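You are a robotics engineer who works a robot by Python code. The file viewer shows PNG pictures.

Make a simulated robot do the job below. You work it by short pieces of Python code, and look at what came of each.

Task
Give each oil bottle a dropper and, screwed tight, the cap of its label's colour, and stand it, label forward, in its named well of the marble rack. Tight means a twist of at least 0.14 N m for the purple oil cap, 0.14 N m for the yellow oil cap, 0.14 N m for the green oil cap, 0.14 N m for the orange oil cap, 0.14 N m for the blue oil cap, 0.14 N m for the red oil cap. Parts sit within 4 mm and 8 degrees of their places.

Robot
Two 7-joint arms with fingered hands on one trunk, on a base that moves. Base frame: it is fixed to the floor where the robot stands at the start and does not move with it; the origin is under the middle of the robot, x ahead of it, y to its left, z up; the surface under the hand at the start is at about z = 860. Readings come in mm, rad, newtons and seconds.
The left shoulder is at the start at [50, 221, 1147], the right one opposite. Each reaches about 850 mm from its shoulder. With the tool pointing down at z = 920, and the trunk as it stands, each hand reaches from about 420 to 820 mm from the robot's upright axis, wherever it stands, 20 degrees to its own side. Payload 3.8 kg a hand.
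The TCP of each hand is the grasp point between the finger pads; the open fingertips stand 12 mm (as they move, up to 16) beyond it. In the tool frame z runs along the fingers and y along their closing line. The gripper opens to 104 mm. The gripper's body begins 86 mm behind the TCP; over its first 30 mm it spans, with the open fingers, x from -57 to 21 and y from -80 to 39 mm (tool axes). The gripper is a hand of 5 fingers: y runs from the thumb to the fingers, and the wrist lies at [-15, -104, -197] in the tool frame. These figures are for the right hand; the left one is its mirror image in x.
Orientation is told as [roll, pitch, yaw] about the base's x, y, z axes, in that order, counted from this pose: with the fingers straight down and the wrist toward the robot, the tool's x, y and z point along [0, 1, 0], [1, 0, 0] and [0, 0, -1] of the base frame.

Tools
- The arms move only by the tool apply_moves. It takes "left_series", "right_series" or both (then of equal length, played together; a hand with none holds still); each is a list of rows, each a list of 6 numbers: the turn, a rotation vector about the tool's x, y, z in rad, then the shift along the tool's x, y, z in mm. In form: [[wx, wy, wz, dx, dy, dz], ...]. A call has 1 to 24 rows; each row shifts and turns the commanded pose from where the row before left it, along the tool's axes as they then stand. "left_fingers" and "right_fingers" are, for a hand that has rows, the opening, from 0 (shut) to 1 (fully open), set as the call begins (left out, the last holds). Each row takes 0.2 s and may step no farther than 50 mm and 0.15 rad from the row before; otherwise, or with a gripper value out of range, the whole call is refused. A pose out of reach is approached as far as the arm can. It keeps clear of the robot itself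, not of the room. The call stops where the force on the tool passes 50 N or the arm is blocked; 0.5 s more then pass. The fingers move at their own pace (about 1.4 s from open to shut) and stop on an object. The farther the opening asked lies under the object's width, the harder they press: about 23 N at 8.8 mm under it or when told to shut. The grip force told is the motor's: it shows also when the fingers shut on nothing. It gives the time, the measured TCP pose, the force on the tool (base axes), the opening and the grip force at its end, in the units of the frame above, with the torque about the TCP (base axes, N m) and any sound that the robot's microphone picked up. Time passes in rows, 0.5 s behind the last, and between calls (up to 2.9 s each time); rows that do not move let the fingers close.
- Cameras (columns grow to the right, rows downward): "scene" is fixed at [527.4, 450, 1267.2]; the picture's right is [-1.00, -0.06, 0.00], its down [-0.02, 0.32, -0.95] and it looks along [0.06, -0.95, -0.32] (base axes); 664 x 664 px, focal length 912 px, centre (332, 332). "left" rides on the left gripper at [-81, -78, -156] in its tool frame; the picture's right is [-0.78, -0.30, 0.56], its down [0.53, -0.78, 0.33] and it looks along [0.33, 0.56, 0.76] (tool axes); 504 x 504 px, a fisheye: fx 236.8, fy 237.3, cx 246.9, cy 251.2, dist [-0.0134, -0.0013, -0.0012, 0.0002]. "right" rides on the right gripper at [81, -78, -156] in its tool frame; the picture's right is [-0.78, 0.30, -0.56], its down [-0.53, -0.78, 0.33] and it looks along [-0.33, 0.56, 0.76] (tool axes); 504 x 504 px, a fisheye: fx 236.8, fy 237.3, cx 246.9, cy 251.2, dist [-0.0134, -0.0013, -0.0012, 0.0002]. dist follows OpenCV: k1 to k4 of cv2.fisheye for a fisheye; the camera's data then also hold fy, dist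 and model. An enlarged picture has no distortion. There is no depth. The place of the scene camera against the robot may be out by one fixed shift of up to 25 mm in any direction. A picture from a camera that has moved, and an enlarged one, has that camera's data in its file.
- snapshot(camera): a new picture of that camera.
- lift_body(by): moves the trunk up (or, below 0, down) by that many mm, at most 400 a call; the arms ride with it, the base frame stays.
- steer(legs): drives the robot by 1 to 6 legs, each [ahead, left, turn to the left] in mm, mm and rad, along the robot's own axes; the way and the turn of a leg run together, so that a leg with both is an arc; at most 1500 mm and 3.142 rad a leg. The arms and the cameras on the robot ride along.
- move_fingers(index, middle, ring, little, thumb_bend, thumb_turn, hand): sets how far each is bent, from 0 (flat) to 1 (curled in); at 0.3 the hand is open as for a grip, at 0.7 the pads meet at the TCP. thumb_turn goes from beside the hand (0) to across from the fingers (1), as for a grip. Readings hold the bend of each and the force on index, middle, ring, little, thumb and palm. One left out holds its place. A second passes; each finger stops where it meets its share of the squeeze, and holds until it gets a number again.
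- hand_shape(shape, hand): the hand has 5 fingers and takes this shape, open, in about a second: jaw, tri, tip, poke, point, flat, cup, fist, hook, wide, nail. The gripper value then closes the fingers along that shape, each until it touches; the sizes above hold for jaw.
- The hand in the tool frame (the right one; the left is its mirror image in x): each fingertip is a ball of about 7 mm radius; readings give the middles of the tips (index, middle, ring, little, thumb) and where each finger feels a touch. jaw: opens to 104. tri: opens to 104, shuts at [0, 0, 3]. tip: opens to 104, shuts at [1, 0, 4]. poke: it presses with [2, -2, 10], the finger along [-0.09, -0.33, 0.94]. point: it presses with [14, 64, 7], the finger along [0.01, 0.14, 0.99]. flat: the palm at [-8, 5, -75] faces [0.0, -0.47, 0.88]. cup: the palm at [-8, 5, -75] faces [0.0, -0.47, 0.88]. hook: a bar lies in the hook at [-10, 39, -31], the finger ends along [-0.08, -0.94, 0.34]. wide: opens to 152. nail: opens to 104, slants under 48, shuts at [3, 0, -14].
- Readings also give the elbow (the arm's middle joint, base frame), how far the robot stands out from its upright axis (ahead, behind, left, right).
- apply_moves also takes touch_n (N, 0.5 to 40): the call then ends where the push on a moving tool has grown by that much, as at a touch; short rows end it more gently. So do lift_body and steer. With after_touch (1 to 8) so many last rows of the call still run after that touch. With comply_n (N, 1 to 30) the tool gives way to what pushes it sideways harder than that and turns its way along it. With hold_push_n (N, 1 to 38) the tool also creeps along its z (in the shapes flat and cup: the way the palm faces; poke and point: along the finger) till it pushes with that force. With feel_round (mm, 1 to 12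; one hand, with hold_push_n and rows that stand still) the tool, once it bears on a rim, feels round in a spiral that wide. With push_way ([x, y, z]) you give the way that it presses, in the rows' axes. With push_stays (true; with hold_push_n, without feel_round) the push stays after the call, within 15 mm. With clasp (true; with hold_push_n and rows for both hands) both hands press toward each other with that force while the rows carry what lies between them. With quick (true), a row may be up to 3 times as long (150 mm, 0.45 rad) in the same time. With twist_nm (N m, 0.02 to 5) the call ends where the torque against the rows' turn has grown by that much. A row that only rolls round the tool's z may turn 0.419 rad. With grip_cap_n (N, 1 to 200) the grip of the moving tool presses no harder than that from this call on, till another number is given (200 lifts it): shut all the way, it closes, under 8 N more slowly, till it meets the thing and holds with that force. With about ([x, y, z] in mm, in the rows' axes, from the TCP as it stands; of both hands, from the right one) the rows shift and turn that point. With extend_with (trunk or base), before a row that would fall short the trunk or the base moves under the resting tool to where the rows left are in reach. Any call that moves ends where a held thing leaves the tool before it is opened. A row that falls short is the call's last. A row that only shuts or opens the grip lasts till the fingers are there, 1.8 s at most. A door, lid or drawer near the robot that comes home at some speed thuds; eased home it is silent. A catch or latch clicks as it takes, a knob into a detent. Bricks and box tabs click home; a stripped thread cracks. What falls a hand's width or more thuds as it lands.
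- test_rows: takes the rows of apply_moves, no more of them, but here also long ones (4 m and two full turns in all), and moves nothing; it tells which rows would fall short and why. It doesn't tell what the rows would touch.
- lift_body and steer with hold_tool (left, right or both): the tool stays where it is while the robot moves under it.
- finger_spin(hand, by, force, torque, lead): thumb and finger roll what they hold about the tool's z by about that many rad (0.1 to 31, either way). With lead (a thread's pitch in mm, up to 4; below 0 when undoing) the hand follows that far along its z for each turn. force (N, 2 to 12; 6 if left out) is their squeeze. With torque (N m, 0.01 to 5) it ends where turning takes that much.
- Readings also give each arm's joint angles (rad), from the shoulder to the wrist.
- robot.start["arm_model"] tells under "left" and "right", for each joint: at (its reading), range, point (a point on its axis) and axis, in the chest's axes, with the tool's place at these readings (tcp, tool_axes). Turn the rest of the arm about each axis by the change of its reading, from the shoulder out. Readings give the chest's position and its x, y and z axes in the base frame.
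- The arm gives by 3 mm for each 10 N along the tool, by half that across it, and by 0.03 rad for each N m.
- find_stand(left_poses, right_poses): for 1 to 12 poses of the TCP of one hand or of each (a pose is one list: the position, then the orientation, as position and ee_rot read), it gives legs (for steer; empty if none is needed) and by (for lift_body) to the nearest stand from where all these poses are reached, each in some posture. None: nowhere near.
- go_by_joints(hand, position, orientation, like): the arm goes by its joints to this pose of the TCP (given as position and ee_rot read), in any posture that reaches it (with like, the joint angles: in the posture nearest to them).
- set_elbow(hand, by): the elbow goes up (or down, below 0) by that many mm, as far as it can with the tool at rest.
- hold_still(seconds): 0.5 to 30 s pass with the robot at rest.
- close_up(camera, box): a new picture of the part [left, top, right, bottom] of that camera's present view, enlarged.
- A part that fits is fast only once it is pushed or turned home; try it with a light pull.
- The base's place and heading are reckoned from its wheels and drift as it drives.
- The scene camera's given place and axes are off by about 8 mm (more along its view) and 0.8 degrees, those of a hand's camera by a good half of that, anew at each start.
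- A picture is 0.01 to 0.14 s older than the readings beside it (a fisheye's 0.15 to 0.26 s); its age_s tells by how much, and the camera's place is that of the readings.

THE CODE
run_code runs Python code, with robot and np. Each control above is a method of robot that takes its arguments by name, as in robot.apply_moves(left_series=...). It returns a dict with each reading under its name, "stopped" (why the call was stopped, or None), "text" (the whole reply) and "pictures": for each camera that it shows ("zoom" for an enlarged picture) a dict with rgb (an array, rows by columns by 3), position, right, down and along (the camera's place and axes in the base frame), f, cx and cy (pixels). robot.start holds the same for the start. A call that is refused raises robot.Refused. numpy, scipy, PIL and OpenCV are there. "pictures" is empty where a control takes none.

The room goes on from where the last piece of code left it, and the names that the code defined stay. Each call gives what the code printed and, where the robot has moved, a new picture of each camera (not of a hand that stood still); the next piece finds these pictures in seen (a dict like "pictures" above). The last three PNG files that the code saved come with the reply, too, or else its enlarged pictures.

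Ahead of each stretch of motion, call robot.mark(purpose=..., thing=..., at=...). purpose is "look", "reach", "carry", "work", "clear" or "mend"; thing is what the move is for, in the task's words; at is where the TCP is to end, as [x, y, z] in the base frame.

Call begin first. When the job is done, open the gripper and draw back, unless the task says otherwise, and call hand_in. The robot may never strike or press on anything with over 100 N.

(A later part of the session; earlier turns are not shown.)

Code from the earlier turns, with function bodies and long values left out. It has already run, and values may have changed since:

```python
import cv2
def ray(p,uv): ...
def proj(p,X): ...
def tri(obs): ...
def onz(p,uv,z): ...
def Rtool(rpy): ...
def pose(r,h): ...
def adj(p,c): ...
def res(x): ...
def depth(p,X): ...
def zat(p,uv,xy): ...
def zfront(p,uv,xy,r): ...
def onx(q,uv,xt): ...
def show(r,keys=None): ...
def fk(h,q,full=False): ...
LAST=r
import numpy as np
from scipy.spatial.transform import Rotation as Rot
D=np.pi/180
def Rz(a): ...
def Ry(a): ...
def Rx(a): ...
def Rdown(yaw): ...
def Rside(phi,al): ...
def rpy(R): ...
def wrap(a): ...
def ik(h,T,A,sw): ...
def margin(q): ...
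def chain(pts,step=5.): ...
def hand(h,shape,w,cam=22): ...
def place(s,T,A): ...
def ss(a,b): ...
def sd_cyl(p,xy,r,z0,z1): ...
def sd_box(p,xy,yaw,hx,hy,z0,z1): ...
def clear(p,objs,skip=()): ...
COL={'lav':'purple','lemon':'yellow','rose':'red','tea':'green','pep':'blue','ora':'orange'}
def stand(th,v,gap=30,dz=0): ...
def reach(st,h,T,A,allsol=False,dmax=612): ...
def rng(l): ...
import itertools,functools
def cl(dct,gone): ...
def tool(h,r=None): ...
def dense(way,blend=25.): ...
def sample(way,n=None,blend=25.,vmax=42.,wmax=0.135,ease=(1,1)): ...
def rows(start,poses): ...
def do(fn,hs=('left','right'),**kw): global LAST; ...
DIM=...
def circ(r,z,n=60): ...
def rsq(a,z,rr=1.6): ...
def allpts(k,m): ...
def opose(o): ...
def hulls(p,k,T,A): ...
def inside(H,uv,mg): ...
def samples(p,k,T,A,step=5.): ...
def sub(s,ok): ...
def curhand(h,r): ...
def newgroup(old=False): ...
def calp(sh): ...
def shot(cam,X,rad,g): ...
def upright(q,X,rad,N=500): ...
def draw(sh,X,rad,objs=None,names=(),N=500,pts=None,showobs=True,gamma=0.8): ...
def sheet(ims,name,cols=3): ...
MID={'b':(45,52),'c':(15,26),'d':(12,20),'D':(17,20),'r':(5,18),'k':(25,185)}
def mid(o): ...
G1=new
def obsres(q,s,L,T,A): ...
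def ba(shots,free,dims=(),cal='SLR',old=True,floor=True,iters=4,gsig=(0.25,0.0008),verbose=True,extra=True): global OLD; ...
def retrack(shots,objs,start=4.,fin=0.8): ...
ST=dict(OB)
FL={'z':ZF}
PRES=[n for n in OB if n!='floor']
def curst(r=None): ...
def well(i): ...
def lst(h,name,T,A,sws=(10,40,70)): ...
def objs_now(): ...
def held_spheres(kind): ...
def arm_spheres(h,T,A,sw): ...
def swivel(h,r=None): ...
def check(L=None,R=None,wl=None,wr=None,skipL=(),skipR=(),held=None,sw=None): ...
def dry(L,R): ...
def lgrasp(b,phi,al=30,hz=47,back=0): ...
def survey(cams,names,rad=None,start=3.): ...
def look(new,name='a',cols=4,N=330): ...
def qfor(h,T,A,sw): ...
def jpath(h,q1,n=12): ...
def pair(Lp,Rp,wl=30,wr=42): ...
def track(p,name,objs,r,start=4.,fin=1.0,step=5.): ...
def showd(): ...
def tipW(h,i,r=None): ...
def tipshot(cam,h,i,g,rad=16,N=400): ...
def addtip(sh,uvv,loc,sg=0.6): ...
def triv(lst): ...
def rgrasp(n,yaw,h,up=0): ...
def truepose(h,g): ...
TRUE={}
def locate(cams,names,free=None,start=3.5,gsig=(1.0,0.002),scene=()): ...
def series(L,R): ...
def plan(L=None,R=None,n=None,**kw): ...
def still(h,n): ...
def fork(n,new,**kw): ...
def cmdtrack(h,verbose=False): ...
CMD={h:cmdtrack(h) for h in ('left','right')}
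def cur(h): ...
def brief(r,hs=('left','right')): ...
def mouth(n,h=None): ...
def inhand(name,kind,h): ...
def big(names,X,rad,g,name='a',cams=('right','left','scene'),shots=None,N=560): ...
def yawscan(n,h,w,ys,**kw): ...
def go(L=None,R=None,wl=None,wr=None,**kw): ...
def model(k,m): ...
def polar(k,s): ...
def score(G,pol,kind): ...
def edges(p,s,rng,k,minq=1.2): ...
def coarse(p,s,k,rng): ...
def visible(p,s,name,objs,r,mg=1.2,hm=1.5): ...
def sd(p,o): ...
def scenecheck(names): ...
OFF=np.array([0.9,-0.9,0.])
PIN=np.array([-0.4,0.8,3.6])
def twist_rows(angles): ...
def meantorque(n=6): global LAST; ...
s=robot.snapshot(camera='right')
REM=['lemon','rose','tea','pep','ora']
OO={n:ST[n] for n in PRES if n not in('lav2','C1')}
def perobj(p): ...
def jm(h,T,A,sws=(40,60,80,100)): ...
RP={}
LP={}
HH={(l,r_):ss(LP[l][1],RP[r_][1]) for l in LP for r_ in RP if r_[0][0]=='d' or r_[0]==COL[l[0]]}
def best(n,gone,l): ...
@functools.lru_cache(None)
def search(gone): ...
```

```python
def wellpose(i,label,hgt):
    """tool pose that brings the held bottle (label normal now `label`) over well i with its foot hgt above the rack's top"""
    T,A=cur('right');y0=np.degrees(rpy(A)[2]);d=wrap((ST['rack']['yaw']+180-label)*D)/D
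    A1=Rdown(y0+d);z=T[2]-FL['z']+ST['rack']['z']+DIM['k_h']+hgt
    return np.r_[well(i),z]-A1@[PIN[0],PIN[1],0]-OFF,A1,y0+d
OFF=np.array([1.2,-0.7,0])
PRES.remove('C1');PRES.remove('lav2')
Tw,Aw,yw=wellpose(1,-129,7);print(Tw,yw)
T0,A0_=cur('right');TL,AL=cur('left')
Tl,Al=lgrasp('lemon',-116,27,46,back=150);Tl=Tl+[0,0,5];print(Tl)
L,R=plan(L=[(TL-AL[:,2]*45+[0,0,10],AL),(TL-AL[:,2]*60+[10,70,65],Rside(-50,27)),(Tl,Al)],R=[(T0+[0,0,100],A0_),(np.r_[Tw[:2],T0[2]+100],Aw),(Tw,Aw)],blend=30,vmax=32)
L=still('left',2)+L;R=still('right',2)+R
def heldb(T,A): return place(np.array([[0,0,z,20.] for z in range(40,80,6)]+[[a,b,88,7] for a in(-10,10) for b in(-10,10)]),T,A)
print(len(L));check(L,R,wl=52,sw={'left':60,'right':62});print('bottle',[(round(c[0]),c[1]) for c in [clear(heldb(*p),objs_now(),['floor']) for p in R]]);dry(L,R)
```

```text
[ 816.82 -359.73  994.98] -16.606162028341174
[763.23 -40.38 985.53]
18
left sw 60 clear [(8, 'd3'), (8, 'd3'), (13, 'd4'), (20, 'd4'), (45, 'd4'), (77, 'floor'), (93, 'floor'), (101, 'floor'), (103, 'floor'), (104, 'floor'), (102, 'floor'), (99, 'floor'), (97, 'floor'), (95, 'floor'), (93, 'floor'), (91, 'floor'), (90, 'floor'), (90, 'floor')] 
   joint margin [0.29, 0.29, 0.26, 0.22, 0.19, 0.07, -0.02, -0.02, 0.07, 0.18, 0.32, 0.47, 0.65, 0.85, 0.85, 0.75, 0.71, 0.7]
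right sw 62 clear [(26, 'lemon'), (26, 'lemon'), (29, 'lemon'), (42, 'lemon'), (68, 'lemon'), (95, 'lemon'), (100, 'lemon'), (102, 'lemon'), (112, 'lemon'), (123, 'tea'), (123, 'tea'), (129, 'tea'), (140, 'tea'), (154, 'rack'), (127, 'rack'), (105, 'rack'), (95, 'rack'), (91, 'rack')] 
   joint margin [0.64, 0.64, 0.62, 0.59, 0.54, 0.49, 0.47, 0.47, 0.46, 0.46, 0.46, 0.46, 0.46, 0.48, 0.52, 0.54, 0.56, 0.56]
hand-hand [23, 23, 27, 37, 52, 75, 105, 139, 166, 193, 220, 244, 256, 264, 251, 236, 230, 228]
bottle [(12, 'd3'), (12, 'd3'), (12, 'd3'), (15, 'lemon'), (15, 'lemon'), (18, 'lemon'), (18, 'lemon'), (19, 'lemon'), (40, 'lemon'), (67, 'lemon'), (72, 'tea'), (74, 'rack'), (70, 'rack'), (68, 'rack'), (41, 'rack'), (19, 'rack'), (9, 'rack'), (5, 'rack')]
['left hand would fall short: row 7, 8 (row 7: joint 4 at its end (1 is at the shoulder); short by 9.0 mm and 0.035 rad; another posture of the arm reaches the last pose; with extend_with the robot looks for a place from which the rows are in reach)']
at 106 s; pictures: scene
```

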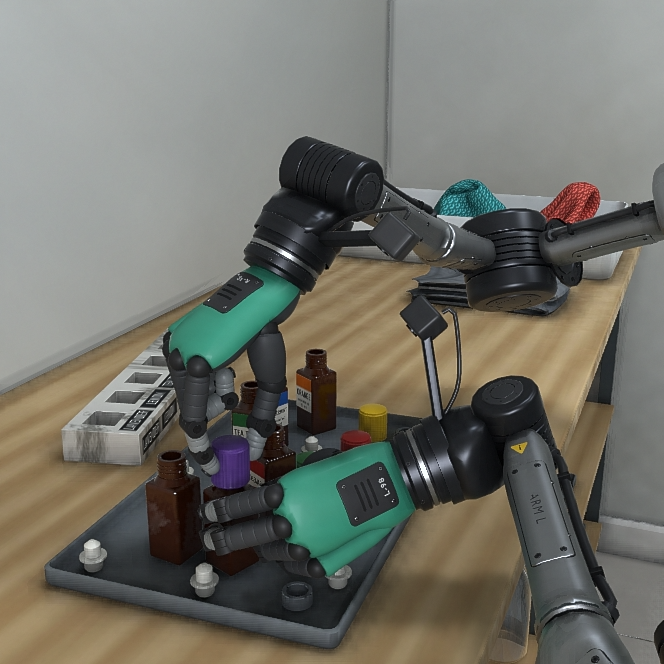

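```python
L,_=plan(L=[(TL-AL[:,2]*35+[0,4,8],AL)],vmax=20);L=still('left',1)+L
robot.mark(purpose='clear',thing='lavender oil bottle (left hand lets go)',at=L[-1][0].round().tolist())
r=go(L,None,wl=52);print(r['right_wrist_torque'],r['right_force'])
DIM['e_z']=72.4
ST['lav3']=dict(ST['lav2'],k='E',xy=ST['lav2']['xy'].copy(),tilt=np.zeros(2),yaw=-130.);PRES.append('lav3')
G13=locate(['left','right'],['lav3','rose','d5','green','tea','blue'],free={'lav3':'xyzt'},scene=['lav3'],start=3)
big(['lav3'],mid(ST['lav3']),62,G13[0]['g'],shots=G13)
```

```text
t 108.4 stopped: None
  left [625.7, -129.7, 935.5] rpy [-63.    0.1  58.2] F [0.9, 0.7, -1.0] M [0.02, 0.0, -0.02] w 52.2 grip 0.0 [0.0, 0.1, 0.1, 0.1, 0.1, 0.0]
     q [0.721, 0.511, -1.18, 2.238, -0.464, -1.751, 2.566] elbow [371.8, 192.1, 926.4] tips [[-9.6, 32.8, 3.7], [9.0, 32.6, 4.0], [0.0, -34.6, 2.6]]
  > right_touch: [[1.8, 14.1, 4.1], -, -, -, [3.3, -14.1, 2.8]]
    left read-aim [-0.72  0.37 -1.31] aim [ 626.42 -130.07  936.81]
[0.05, -0.04, -0.01] [0.4, -0.4, 0.5]
left true [ 627.75 -131.74  935.34] minus read [ 2.05 -2.04 -0.16] [-0.01  0.07 -0.01] n [('lav3', 73), ('rose', 147), ('d5', 32), ('green', 88), ('tea', 101), ('blue', 100)]
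right true [ 653.89 -148.89  958.35] minus read [ 0.59  0.01 -1.35] [0.02 0.04 0.11] n [('lav3', 77), ('rose', 159), ('d5', 45), ('green', 87), ('tea', 107), ('blue', 80)]
lav3 [ 651.87 -150.4 ] z 865.51 yaw -140.1 tilt [-1.23  0.77] sd [0.09 0.12 0.46 0.08 0.   0.  ]
at 108 s; pictures: scene, left, a.png
```

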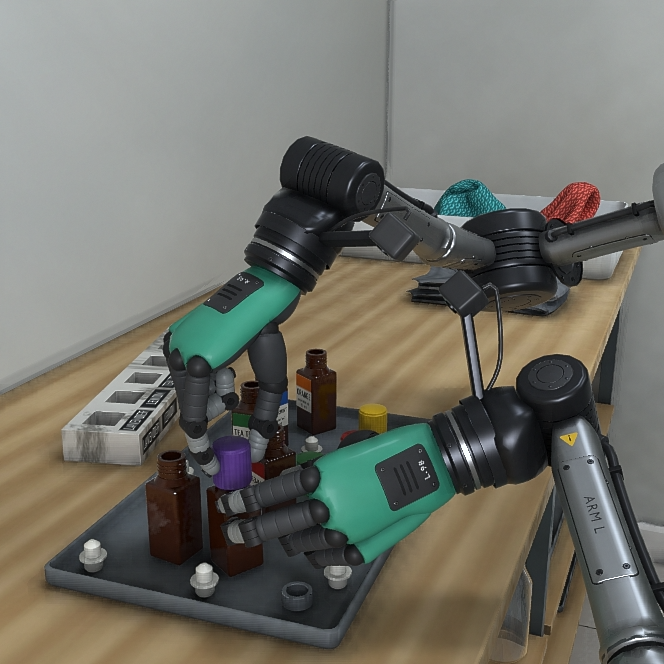

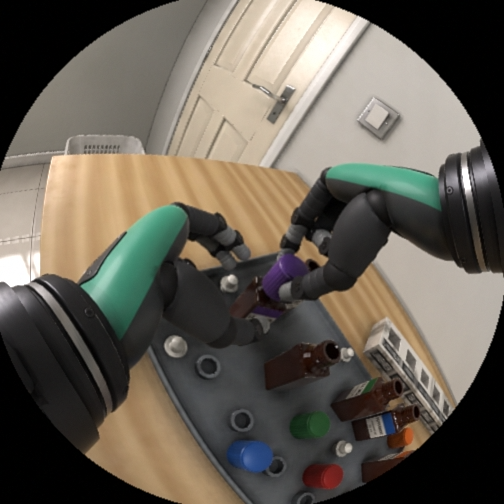

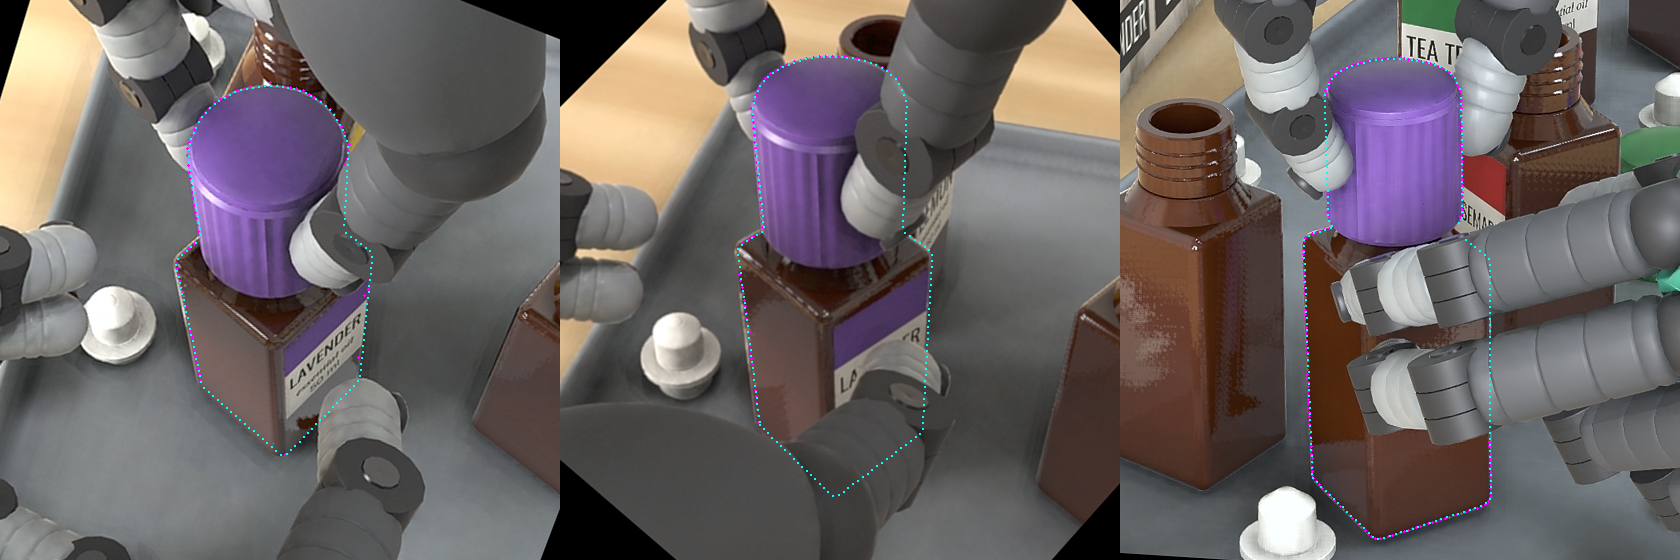

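```python
def grab(n):
    T,A=TRUE['right'][:2];To,Ao=opose(ST[n]);return (To-T)@A,A.T@Ao
def overwell(i,H,hgt,off=None):
    Ao=Rz((ST['rack']['yaw']+180)*D);To=np.r_[well(i),ST['rack']['z']+DIM['k_h']+hgt]
    A=Ao@H[1].T;return To-A@H[0]-(OFF if off is None else off),A
def setheld(n,H,off=None):
    T,A=tool('right');To=T+(OFF if off is None else off)+A@H[0];Ao=A@H[1];z=Ao[:,2]
    ax=np.cross([0,0,1],z);tl=ax/np.linalg.norm(ax)*np.arcsin(np.linalg.norm(ax));R_=Rot.from_rotvec(-tl).as_matrix()@Ao
    ST[n].update(xy=To[:2].copy(),z=To[2],tilt=tl[:2].copy(),yaw=np.degrees(np.arctan2(R_[1,0],R_[0,0])))
H=grab('lav3');PRES.remove('lav3');Tw,Aw=overwell(1,H,7);print(Tw,np.degrees(rpy(Aw)))
T0,A0_=cur('right');TL,AL=cur('left')
L,R=plan(L=[(TL+[15,45,55],Rside(-52,27)),(Tl,Al)],R=[(T0+[0,0,100],A0_),(np.r_[Tw[:2],T0[2]+100],Aw),(Tw,Aw)],blend=30,vmax=32)
print(len(L));check(L,R,sw={'left':55,'right':62});print('bottle',[(round(c[0]),c[1]) for c in [clear(heldb(*p),objs_now(),['floor']) for p in R]])
print('bottle-left',[round(ss(heldb(*p),place(hand('left','tri',52),*l))) for p,l in zip(R,L)]);dry(L,R)
```

```text
[ 817.67 -361.22  993.12] [ 0.51 -1.53 -5.87]
16
left sw 55 clear [(33, 'd4'), (50, 'd4'), (67, 'floor'), (76, 'floor'), (80, 'floor'), (83, 'floor'), (86, 'floor'), (86, 'lemon'), (88, 'lemon'), (92, 'lemon'), (92, 'floor'), (91, 'floor'), (91, 'floor'), (90, 'floor'), (90, 'floor'), (90, 'floor')] 
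   joint margin [0.25, 0.19, 0.12, 0.08, 0.11, 0.17, 0.26, 0.36, 0.48, 0.62, 0.77, 0.94, 0.91, 0.83, 0.8, 0.79]
right sw 62 clear [(29, 'lemon'), (42, 'lemon'), (69, 'lemon'), (95, 'lemon'), (100, 'lemon'), (102, 'lemon'), (113, 'lemon'), (122, 'tea'), (122, 'tea'), (129, 'tea'), (141, 'tea'), (152, 'rack'), (125, 'rack'), (103, 'rack'), (92, 'rack'), (89, 'rack')] 
   joint margin [0.62, 0.59, 0.54, 0.49, 0.48, 0.49, 0.5, 0.51, 0.52, 0.54, 0.55, 0.58, 0.62, 0.65, 0.67, 0.67]
hand-hand [14, 22, 43, 71, 100, 127, 153, 179, 206, 233, 257, 271, 259, 247, 241, 240]
bottle [(12, 'd3'), (15, 'lemon'), (15, 'lemon'), (17, 'lemon'), (17, 'lemon'), (20, 'lemon'), (41, 'lemon'), (69, 'lemon'), (75, 'tea'), (74, 'rack'), (70, 'rack'), (67, 'rack'), (40, 'rack'), (18, 'rack'), (7, 'rack'), (4, 'rack')]
bottle-left [17, 14, 17, 31, 64, 96, 129, 158, 185, 211, 237, 264, 275, 276, 277, 277]
['every row is in reach']
at 108 s; pictures: scene
```

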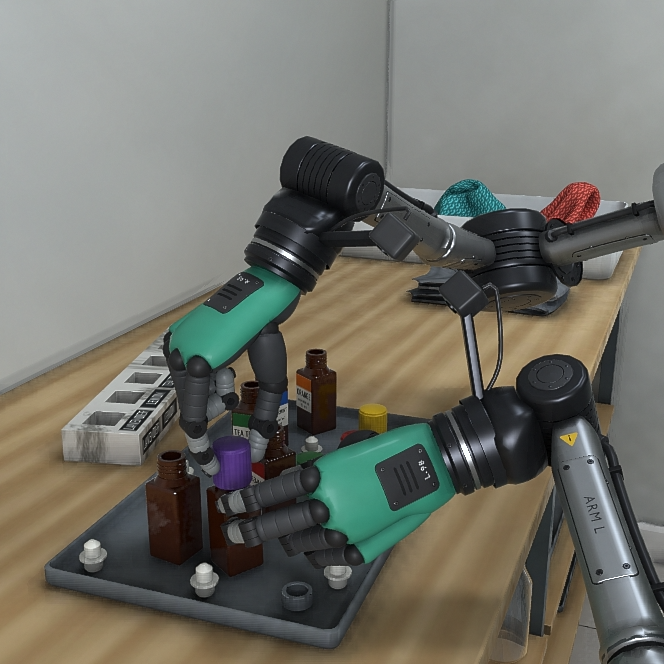

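```python
L=still('left',1)+L;R=R+[R[-1]]
check(L,R,sw={'left':55,'right':62})
robot.mark(purpose='carry',thing='lavender oil bottle to its well',at=Tw.round().tolist())
r=go(L,R)
def atrack(n,i,refs,free='xyzt',cams=('right',),start=3.5):
    g=newgroup();new=[]
    for c in list(cams)+['scene']:
        for m,X,rad in [(n,mid(ST[n]),60),('rack',np.r_[well(i),893],70)]+[(m,mid(ST[m]),MID[ST[m]['k']][1]) for m in refs if c!='scene']:
            sh=shot(c,X,rad,g)
            if sh: sh['main']=m;new.append(sh)
    retrack(new,PRES,start,0.7);kw=dict(cal='',old=False,floor=False,gsig=(1.5,0.002),verbose=False,extra=False)
    ba(new,{n:free},**kw);retrack(new,PRES,1.2,0.6);sdv=ba(new,{n:free},**kw)
    T,A=truepose('right',g);TRUE['right']=(T,A,LAST['t']);o=ST[n]
    print('true-read',T-tool('right')[0],[(s['c'],s['main'],len(s['obs'][s['main']]['a'])) for s in new if s['obs']])
    print(n,'off well',o['xy']-well(i),'foot over top',round(o['z']-ST['rack']['z']-DIM['k_h'],2),'yaw err',round(wrap((o['yaw']-ST['rack']['yaw']-180)*D)/D,2),'tilt',np.degrees(o['tilt']),'sd',sdv[n].round(3))
    big([n,'rack'],np.r_[well(i),o['z']+35],70,g,cams=list(cams)+['scene'],shots=new,N=800);return new
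PRES.append('lav3');setheld('lav3',H);G14=atrack('lav3',1,['d5','tea','lemon','d1'])
```

```text
left sw 55 clear [(25, 'd4'), (33, 'd4'), (50, 'd4'), (67, 'floor'), (76, 'floor'), (80, 'floor'), (83, 'floor'), (86, 'floor'), (86, 'lemon'), (88, 'lemon'), (92, 'lemon'), (92, 'floor'), (91, 'floor'), (91, 'floor'), (90, 'floor'), (90, 'floor'), (90, 'floor')] 
   joint margin [0.23, 0.25, 0.19, 0.12, 0.08, 0.11, 0.17, 0.26, 0.36, 0.48, 0.62, 0.77, 0.94, 0.91, 0.83, 0.8, 0.79]
right sw 62 clear [(29, 'lemon'), (42, 'lemon'), (69, 'lemon'), (95, 'lemon'), (100, 'lemon'), (102, 'lemon'), (113, 'lemon'), (122, 'tea'), (122, 'tea'), (129, 'tea'), (141, 'tea'), (152, 'rack'), (125, 'rack'), (103, 'rack'), (92, 'rack'), (89, 'rack'), (89, 'rack')] 
   joint margin [0.62, 0.59, 0.54, 0.49, 0.48, 0.49, 0.5, 0.51, 0.52, 0.54, 0.55, 0.58, 0.62, 0.65, 0.67, 0.67, 0.67]
hand-hand [19, 29, 48, 69, 92, 119, 148, 178, 207, 233, 257, 269, 257, 245, 240, 239, 240]
t 112.9 stopped: None
  left [762.7, -40.4, 984.3] rpy [-63.   -0.1 -26.4] F [-0.2, 0.2, -0.2] M [0.02, -0.01, -0.03] w 52.2 grip 0.0 [0.0, 0.0, 0.1, 0.0, 0.0, 0.0]
     q [1.227, 0.757, -0.977, 1.127, 2.258, -1.063, -0.003] elbow [430.3, 253.7, 1051.5] tips [[-9.6, 32.8, 3.7], [9.0, 32.6, 4.0], [0.0, -34.6, 2.6]]
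  right [814.8, -363.3, 995.2] rpy [ 0.3 -1.2 -6.3] F [1.0, 0.1, -0.9] M [0.0, 0.0, 0.0] w 19.5 grip 23.2 [22.9, 0.0, 0.0, 0.0, 23.0, 0.0]
     q [1.412, 0.497, -0.92, 1.253, 0.77, -1.377, 0.579] elbow [416.8, -494.2, 1087.7] tips [[0.0, 17.6, 4.4], [0.4, -18.7, 2.0]]
  > right_touch: [[0.0, 13.9, 3.2], -, -, -, [0.9, -15.1, 4.0]]
    left read-aim [-0.53 -0.02 -1.23] aim [763.23 -40.38 985.53]
    right read-aim [-2.87 -2.08  2.08] aim [ 817.67 -361.22  993.12]
true-read [ 0.55 -0.05 -1.83] [('R', 'lav3', 94), ('R', 'rack', 188), ('R', 'd5', 50), ('R', 'tea', 65), ('R', 'd1', 37), ('S', 'lav3', 258), ('S', 'rack', 460)]
lav3 off well [-3.62 -3.14] foot over top 7.07 yaw err 1.37 tilt [-0.67  0.04] sd [0.12 0.16 0.41 0.13 0.   0.  ]
at 113 s; pictures: scene, right, left, a.png
```

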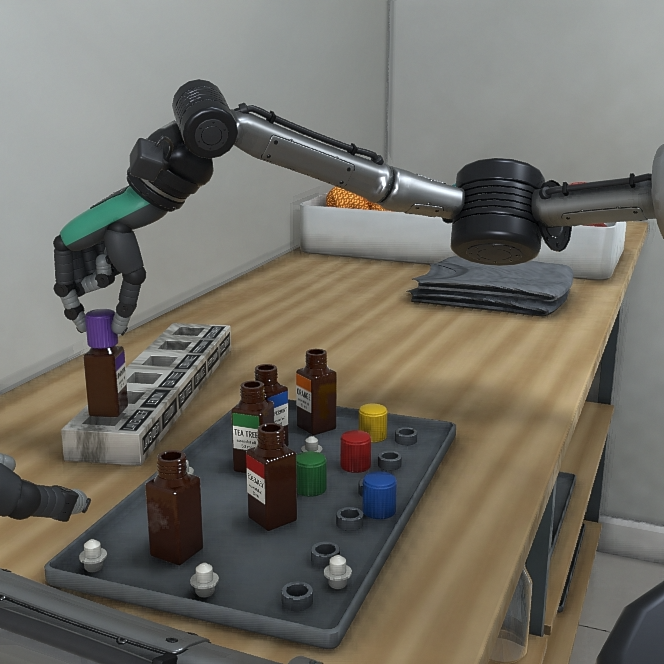

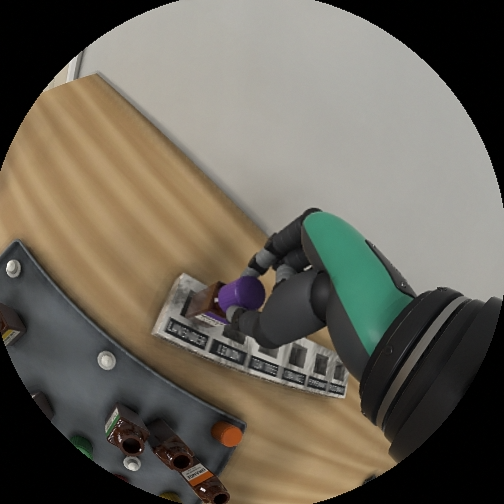

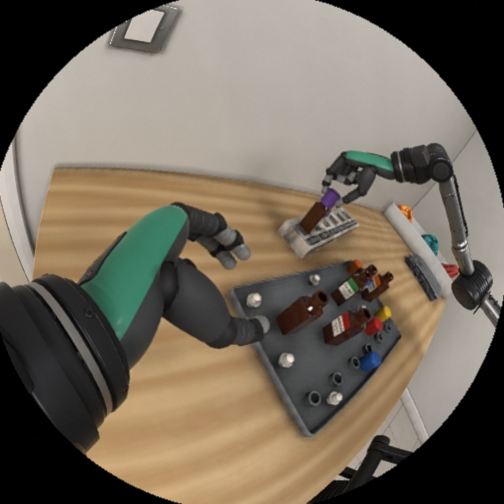

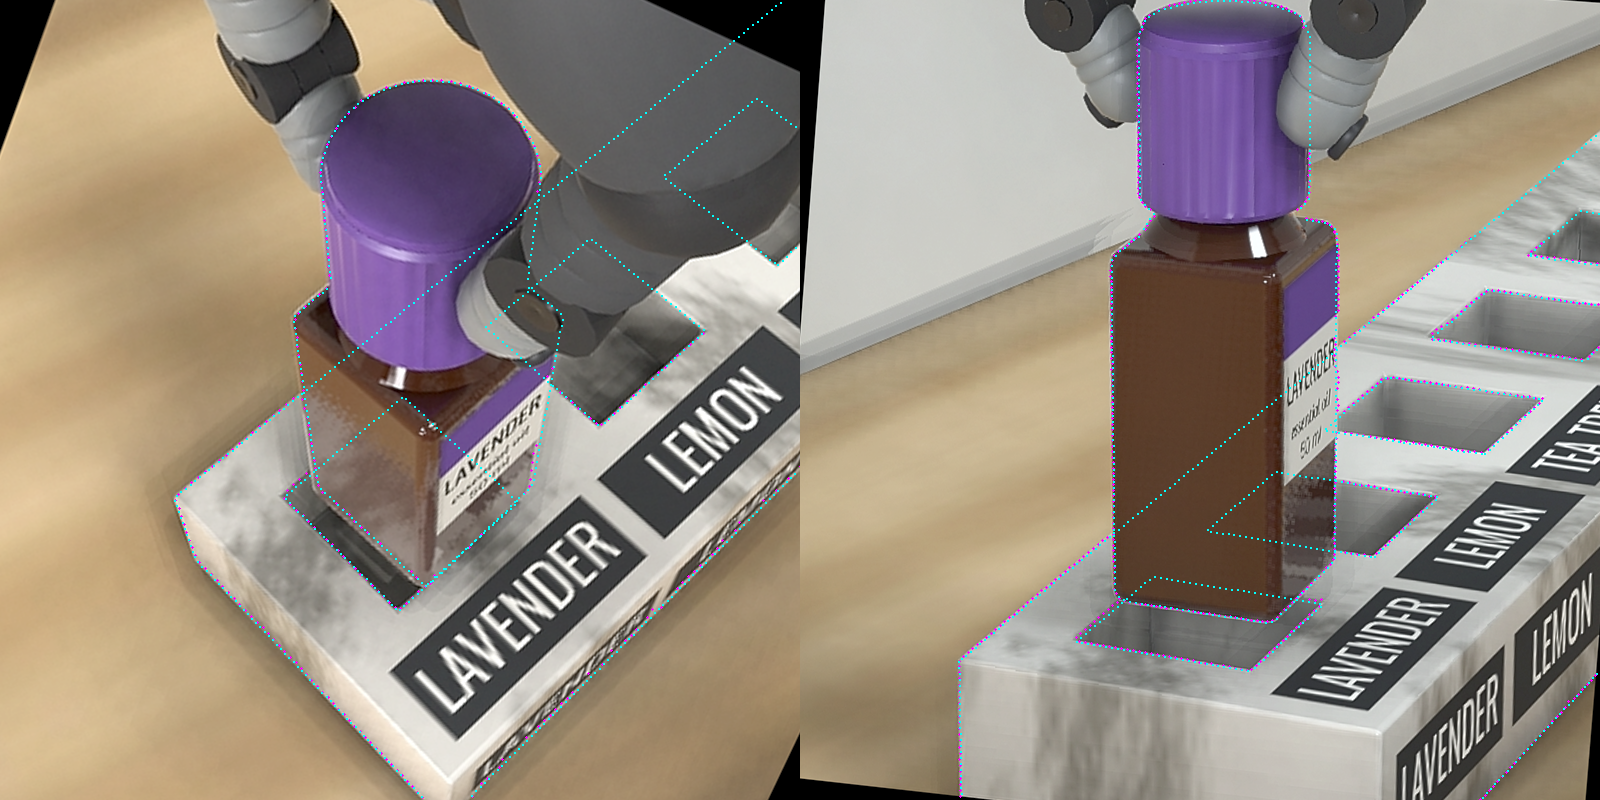

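```python
def nudge(n,i,hgt,gain=1.0):
    o=ST[n];To,Ao=opose(o);Tt=np.r_[well(i),ST['rack']['z']+DIM['k_h']+hgt];At=Rz((ST['rack']['yaw']+180)*D)
    Tt=To+(Tt-To)*[gain,gain,1];T,A=TRUE['right'][:2];dR=At@Ao.T;Tn=Tt+dR@(T-To);Tc,Ac=cur('right');return Tc+(Tn-T),dR@Ac
H=grab('lav3');p=nudge('lav3',1,3.5);_,R=plan(R=[p],n=3)
r=go(None,R);setheld('lav3',H,np.array([0.6,0,-1.]));G15=atrack('lav3',1,['d5','tea','d1'])
```

```text
t 114.0 stopped: None
  right [818.5, -361.1, 989.3] rpy [ 0.8 -1.3 -7.5] F [-0.1, 0.3, -0.7] M [-0.02, 0.02, -0.01] w 19.5 grip 22.9 [23.0, 0.1, 0.0, 0.1, 23.0, 0.0]
     q [1.41, 0.48, -0.922, 1.23, 0.754, -1.368, 0.602] elbow [422.7, -488.9, 1081.5] tips [[0.0, 17.6, 4.4], [0.4, -18.7, 2.0]]
  > right_touch: [[-0.2, 14.0, 3.5], -, -, -, [0.0, -15.1, 2.4]]
    right read-aim [-2.72 -1.93 -0.26] aim [ 821.22 -359.17  989.56]
true-read [ 0.14  0.01 -1.51] [('R', 'lav3', 81), ('R', 'rack', 192), ('R', 'd5', 50), ('R', 'tea', 73), ('R', 'd1', 36), ('S', 'lav3', 256), ('S', 'rack', 464)]
lav3 off well [0.55 0.48] foot over top 2.82 yaw err 0.19 tilt [0.13 0.15] sd [0.16 0.29 0.47 0.13 0.   0.  ]
at 114 s; pictures: scene, right, a.png
```

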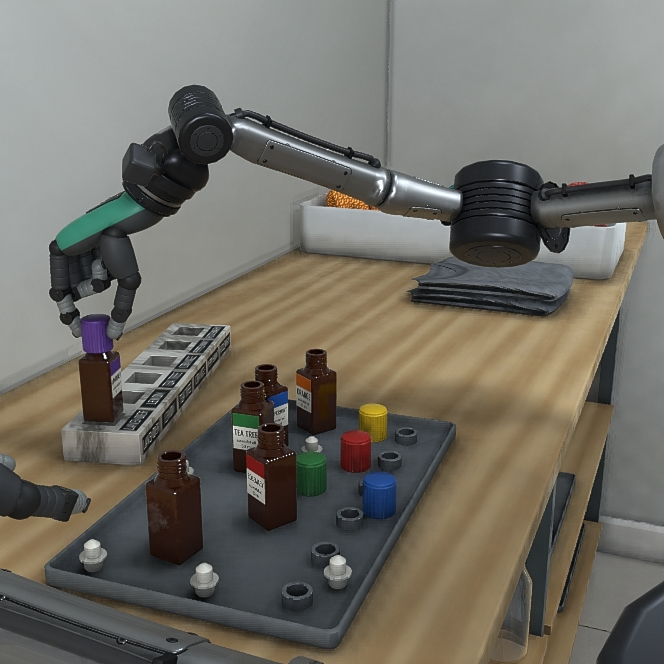

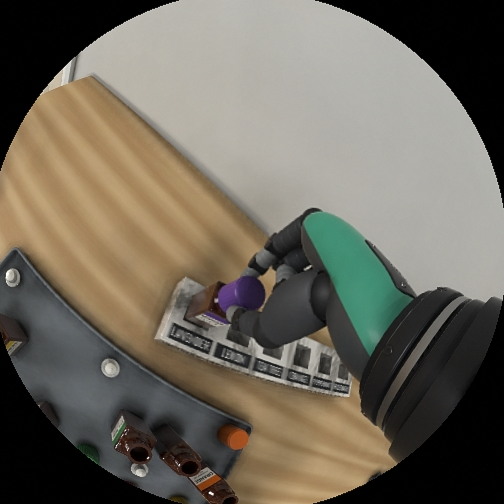

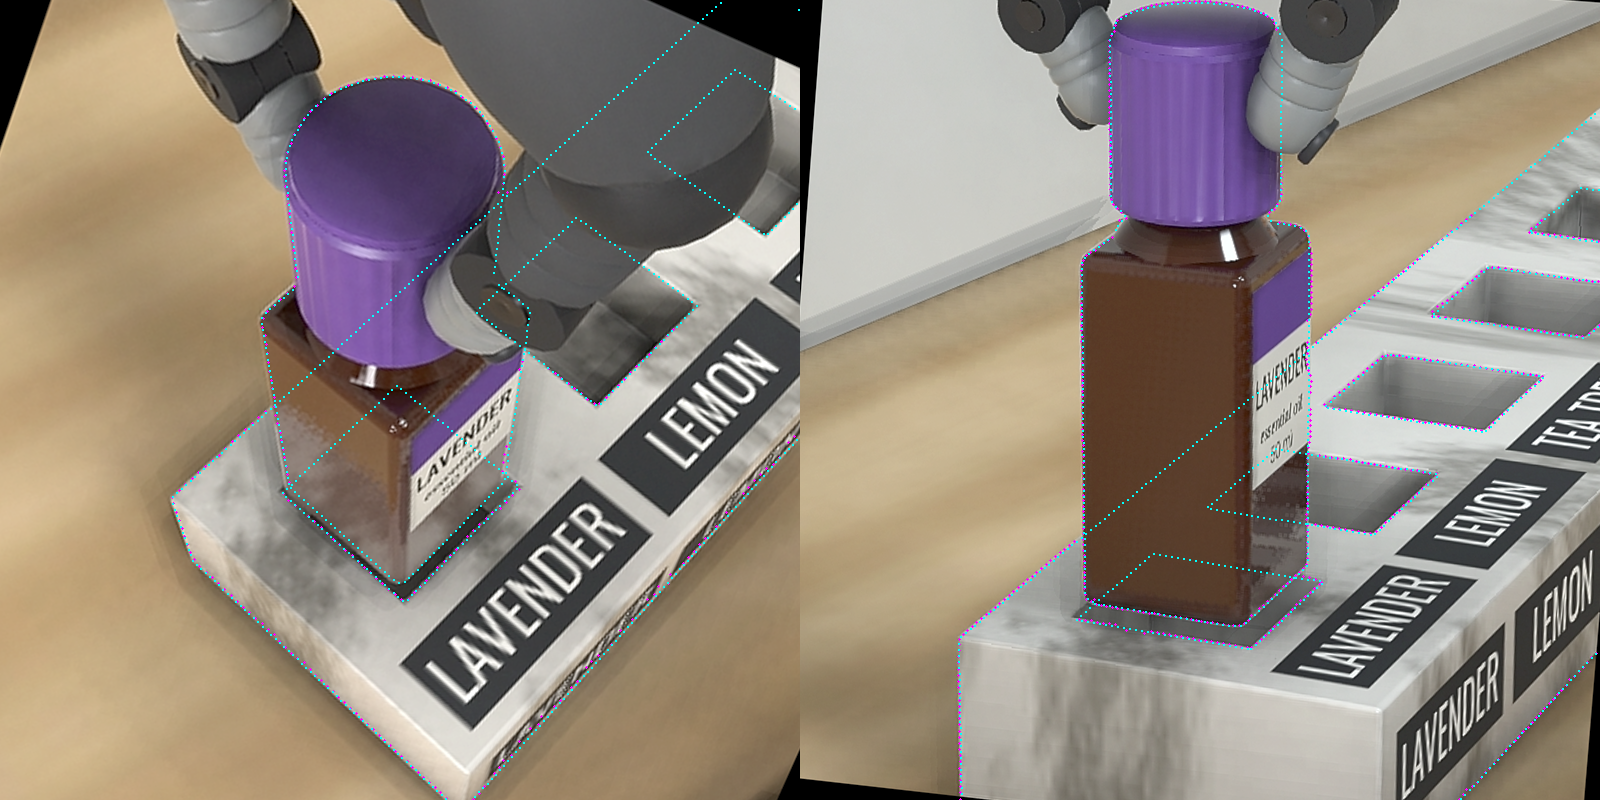

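```python
def resync(h,k=0.5):
    T,A=tool(h);Tc,Ac=CMD[h];CMD[h]=(Tc+k*(T-Tc),Rot.from_rotvec(k*Rot.from_matrix(A@Ac.T).as_rotvec()).as_matrix()@Ac)
resync('right',0.95)
def lower(n,i):
    T0,A0_=cur('right');dxy=np.r_[(well(i)-ST[n]['xy'])*0.8,0];h0=ST[n]['z']-ST['rack']['z']-DIM['k_h'];z0=tool('right')[0][2]
    zs=[0.5,h0,h0+3]+[h0+z for z in (7,12,17,21,24,26.5,28.5,30.5,32)]
    R=[(T0+dxy+[0,0,-z],A0_) for z in zs];r=go(None,R,touch_n=4);d=z0-tool('right')[0][2]-h0;print('depth in well',d);return d
robot.mark(purpose='carry',thing='lavender oil bottle into its well',at=(cur('right')[0]-[0,0,30]).round().tolist())
d=lower('lav3',1)
setheld('lav3',H,np.array([0.2,0,-1.]));G16=atrack('lav3',1,['d5','tea','d1'])
```

```text
t 116.8 stopped: stopped in row 11 (right hand): the force on the tool changed by as much as was asked; the commanded pose now lies on the row's line, as far along as the tool got
  right [818.9, -361.8, 965.9] rpy [ 0.8 -1.3 -7.5] F [-0.4, -0.3, 1.8] M [0.0, -0.04, -0.02] w 19.8 grip 23.1 [22.8, 0.0, 0.0, 0.0, 23.1, 0.0]
     q [1.363, 0.487, -0.927, 1.239, 0.731, -1.328, 0.614] elbow [419.7, -490.7, 1071.3] tips [[0.0, 17.6, 4.4], [0.4, -18.7, 2.0]]
  > right_touch: [[0.6, 12.9, 3.2], -, -, -, [-0.1, -14.4, 2.6]]
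  > stopped in row 11 (right hand): the force on the tool changed by as much as was asked; the commanded pose now lies on the row's line, as far along as the tool got
    right read-aim [ 0.7  -0.42  0.41] aim [ 818.2  -361.38  965.49]
depth in well 20.579580060932038
true-read [-0.19  0.59 -1.24] [('R', 'lav3', 70), ('R', 'rack', 156), ('R', 'd5', 55), ('R', 'tea', 89), ('R', 'd1', 54), ('S', 'lav3', 163), ('S', 'rack', 467)]
lav3 off well [ 0.31 -0.37] foot over top -22.95 yaw err -0.71 tilt [-0.27  0.29] sd [0.28 0.47 0.61 0.14 0.01 0.  ]
at 117 s; pictures: scene, right, a.png
```

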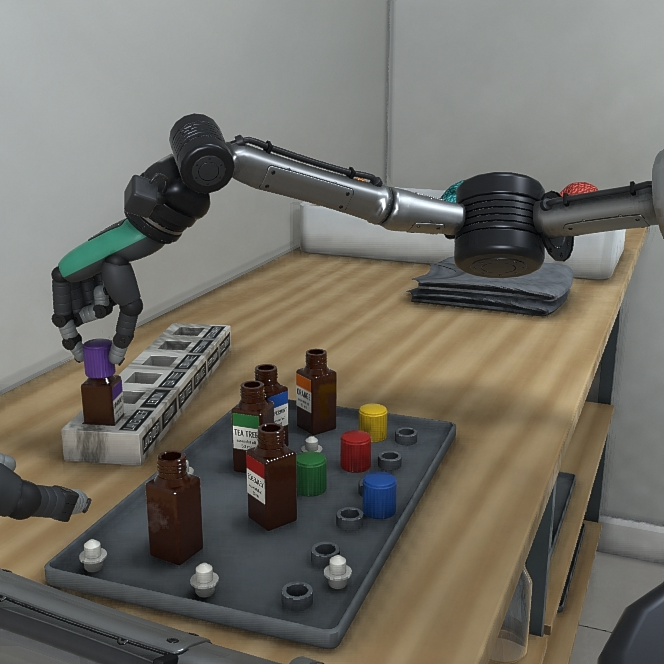

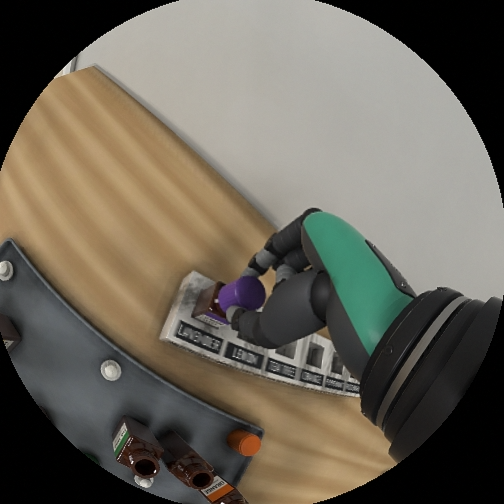

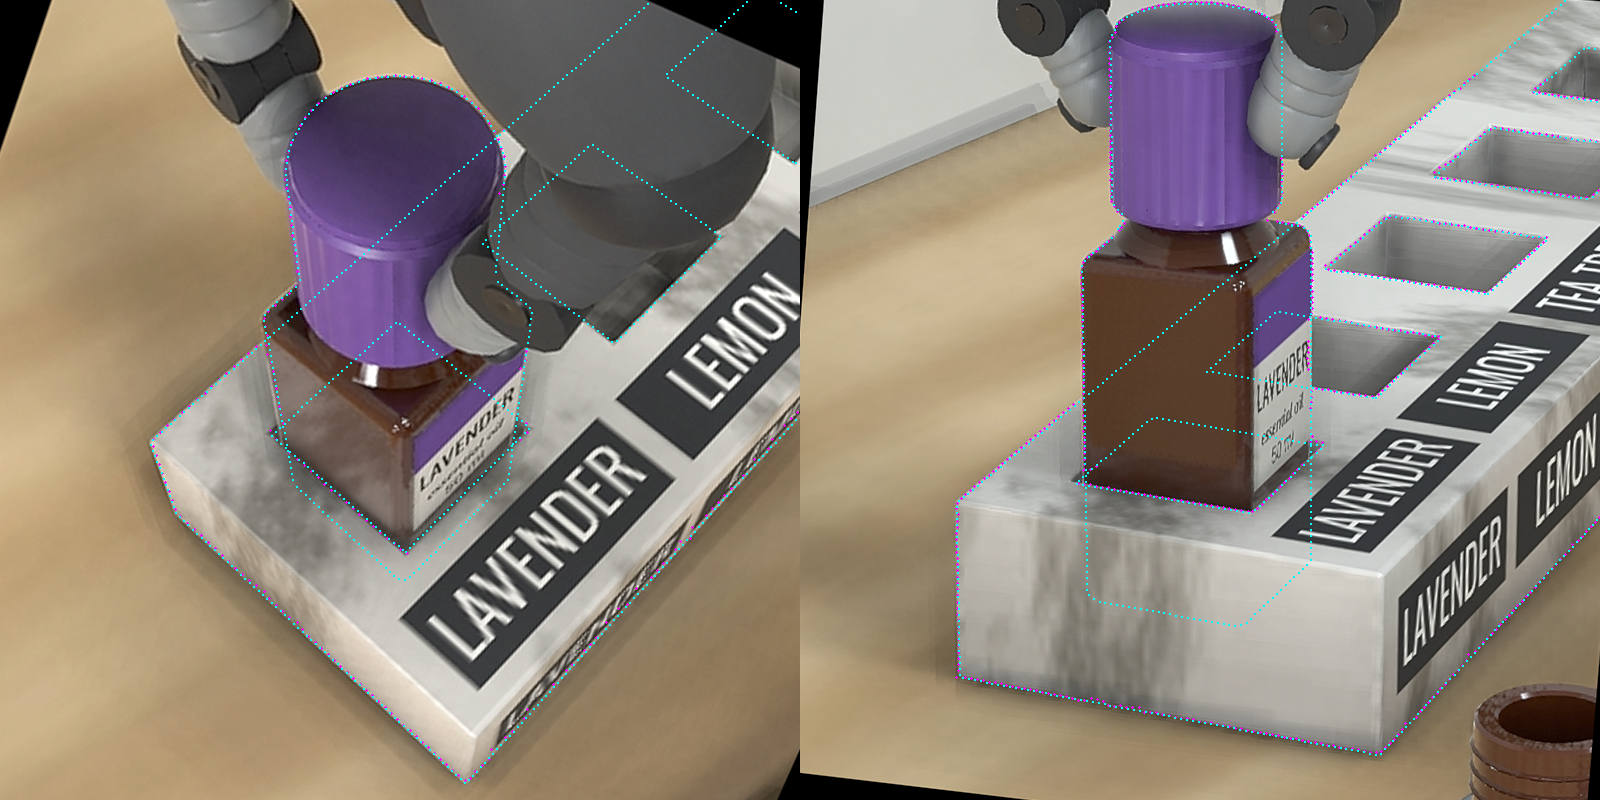

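```python
sh=[s for s in G1 if s['main']=='rack'][0];q=calp(sh);v=sh['v'];Hi=np.linalg.inv(v['H'])
o=ST['rack'];nx=Rz(o['yaw']*D)[:,0]
for i,uv in[(1,(150,227)),(2,(322,197))]:
    u=cv2.perspectiveTransform(np.array([[uv]],float),Hi)[0,0];c,d=ray(q,u);P0=np.r_[well(i),0]+nx*DIM['k_w'];t=((P0-c)@nx)/(d@nx);print('well depth',o['z']+DIM['k_h']-(c+t*d)[2])
def resync_go(L=None,R=None,k=0.45,**kw):
    r=go(L,R,**kw)
    for h,x in(('left',L),('right',R)):
        if x and not r['stopped']: resync(h,k)
    return r
def rg(n,yaw,h,up=0):
    T,A=rgrasp(n,yaw,h,up);return T-OFF,A
OFF=np.array([0.6,-0.2,-0.8])
yawscan('d1',19.2,28,range(0,100,10))
T0,A0_=cur('right');Tt,At=rg('d1',40,19.0,up=14)
_,R=plan(R=[(T0+[0,0,35],A0_),(np.r_[Tt[:2],T0[2]+35],At),(Tt,At)],blend=25,vmax=34);R=still('right',2)+R
print(len(R));check(None,R,wr=40,skipR=['floor']);dry(None,R)
```

```text
well depth 25.406850395801143
well depth 25.3808408921127
d1 [(0, 7, 'lemon', 49, 0.62), (10, 1, 'lemon', 44, 0.66), (20, -4, 'lemon', 39, 0.69), (30, -5, 'lemon', 35, 0.71), (40, 0, 'lemon', 32, 0.71), (50, 6, 'lemon', 31, 0.69), (60, 13, 'lemon', 30, 0.66), (70, 19, 'lemon', 30, 0.6), (80, 26, 'lemon', 28, 0.51), (90, 32, 'lemon', 27, 0.33)]
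16
right sw 58 clear [(5, 'lav3'), (5, 'lav3'), (5, 'lav3'), (13, 'lav3'), (26, 'lav3'), (51, 'lav3'), (68, 'lav3'), (90, 'lav3'), (73, 'lemon'), (57, 'lemon'), (46, 'lemon'), (25, 'lemon'), (12, 'lemon'), (3, 'lemon'), (2, 'lemon'), (1, 'lemon')] 
   joint margin [0.67, 0.67, 0.66, 0.63, 0.63, 0.63, 0.64, 0.65, 0.66, 0.67, 0.62, 0.61, 0.61, 0.62, 0.62, 0.62]
hand-hand [224, 224, 229, 237, 229, 218, 189, 153, 119, 84, 51, 31, 29, 30, 31, 31]
['every row is in reach']
at 117 s; pictures: scene
```

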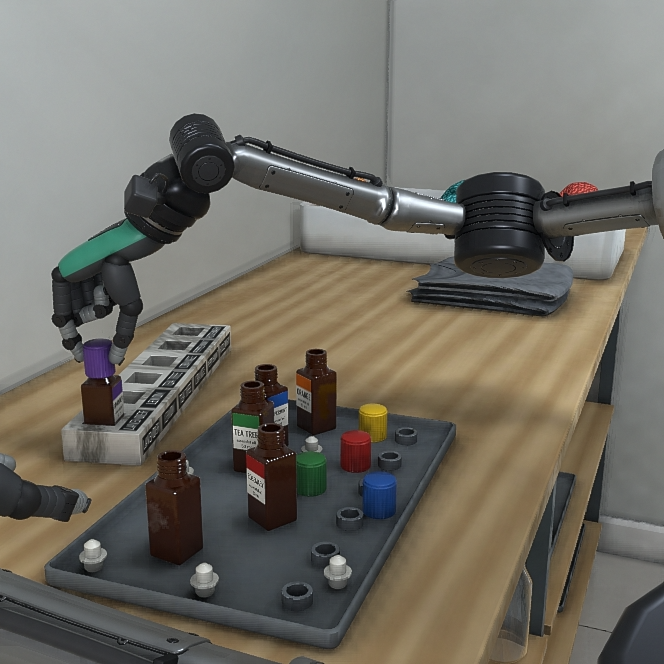

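```python
Tt,At=rg('d1',68,19.0,up=14)
_,R=plan(R=[(T0+[0,0,35],A0_),(np.r_[Tt[:2],T0[2]+35],At),(Tt,At)],blend=25,vmax=34);R=still('right',2)+R
check(None,R,wr=38,skipR=['floor'])
if dry(None,R):
    robot.mark(purpose='reach',thing='dropper for the lemon oil bottle (after letting go of the lavender oil bottle)',at=Tt.round().tolist())
    r=resync_go(None,R,wr=38)
    G17=locate(['left','right'],['d1','lemon','rose','d5','d3','lav3'],free={'lav3':'xyzt'},scene=['lav3'])
    o=ST['lav3'];print('lav off',o['xy']-well(1),o['z']-ST['rack']['z']-DIM['k_h'],o['yaw'])
    look(G17,'a',6,280)
```

```text
right sw 58 clear [(4, 'lav3'), (4, 'lav3'), (4, 'lav3'), (15, 'lav3'), (24, 'lav3'), (41, 'lav3'), (60, 'lav3'), (72, 'lav3'), (89, 'lav3'), (89, 'lemon'), (74, 'lemon'), (63, 'lemon'), (55, 'lemon'), (37, 'lemon'), (24, 'lemon'), (20, 'lemon'), (16, 'd1'), (14, 'd1')] 
   joint margin [0.67, 0.67, 0.66, 0.63, 0.65, 0.67, 0.69, 0.7, 0.71, 0.71, 0.69, 0.64, 0.57, 0.54, 0.55, 0.55, 0.55, 0.55]
hand-hand [224, 224, 229, 239, 236, 231, 206, 177, 149, 121, 95, 70, 46, 26, 24, 27, 29, 30]
['every row is in reach']
t 121.7 stopped: None
  right [763.4, -135.8, 901.0] rpy [-0.2 -0.4 67.6] F [0.0, 0.6, 0.3] M [0.0, 0.04, -0.01] w 38.0 grip 0.0 [0.0, 0.1, 0.1, 0.0, 0.0, 0.0]
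     q [1.319, 0.113, -0.913, 0.942, 1.278, -1.251, -0.67] elbow [445.8, -384.0, 1048.4] tips [[-0.5, 27.4, 3.5], [0.7, -26.6, 2.7]]
    right read-aim [ 2.46  1.18 -1.47] aim [ 760.94 -136.98  902.47]
left true [763.29 -40.33 985.29] minus read [ 0.69 -0.13  0.89] [-0.05 -0.06  0.06] n [('d1', 41), ('lemon', 189), ('rose', 117), ('d5', 37), ('d3', 44)]
right true [ 763.26 -134.43  901.66] minus read [-0.14  1.37  0.66] [0.15 0.14 0.19] n [('d1', 76), ('lemon', 101), ('rose', 211), ('d5', 21), ('d3', 76)]
lav3 [ 818.98 -361.41] z 870.3 yaw 174.3 tilt [0. 0.] sd [30.   30.   10.    5.    0.08  0.08]
lav off [ 0.31 -0.37] -22.950399740891633 174.32338676806032
at 122 s; pictures: scene, right, a.png
```

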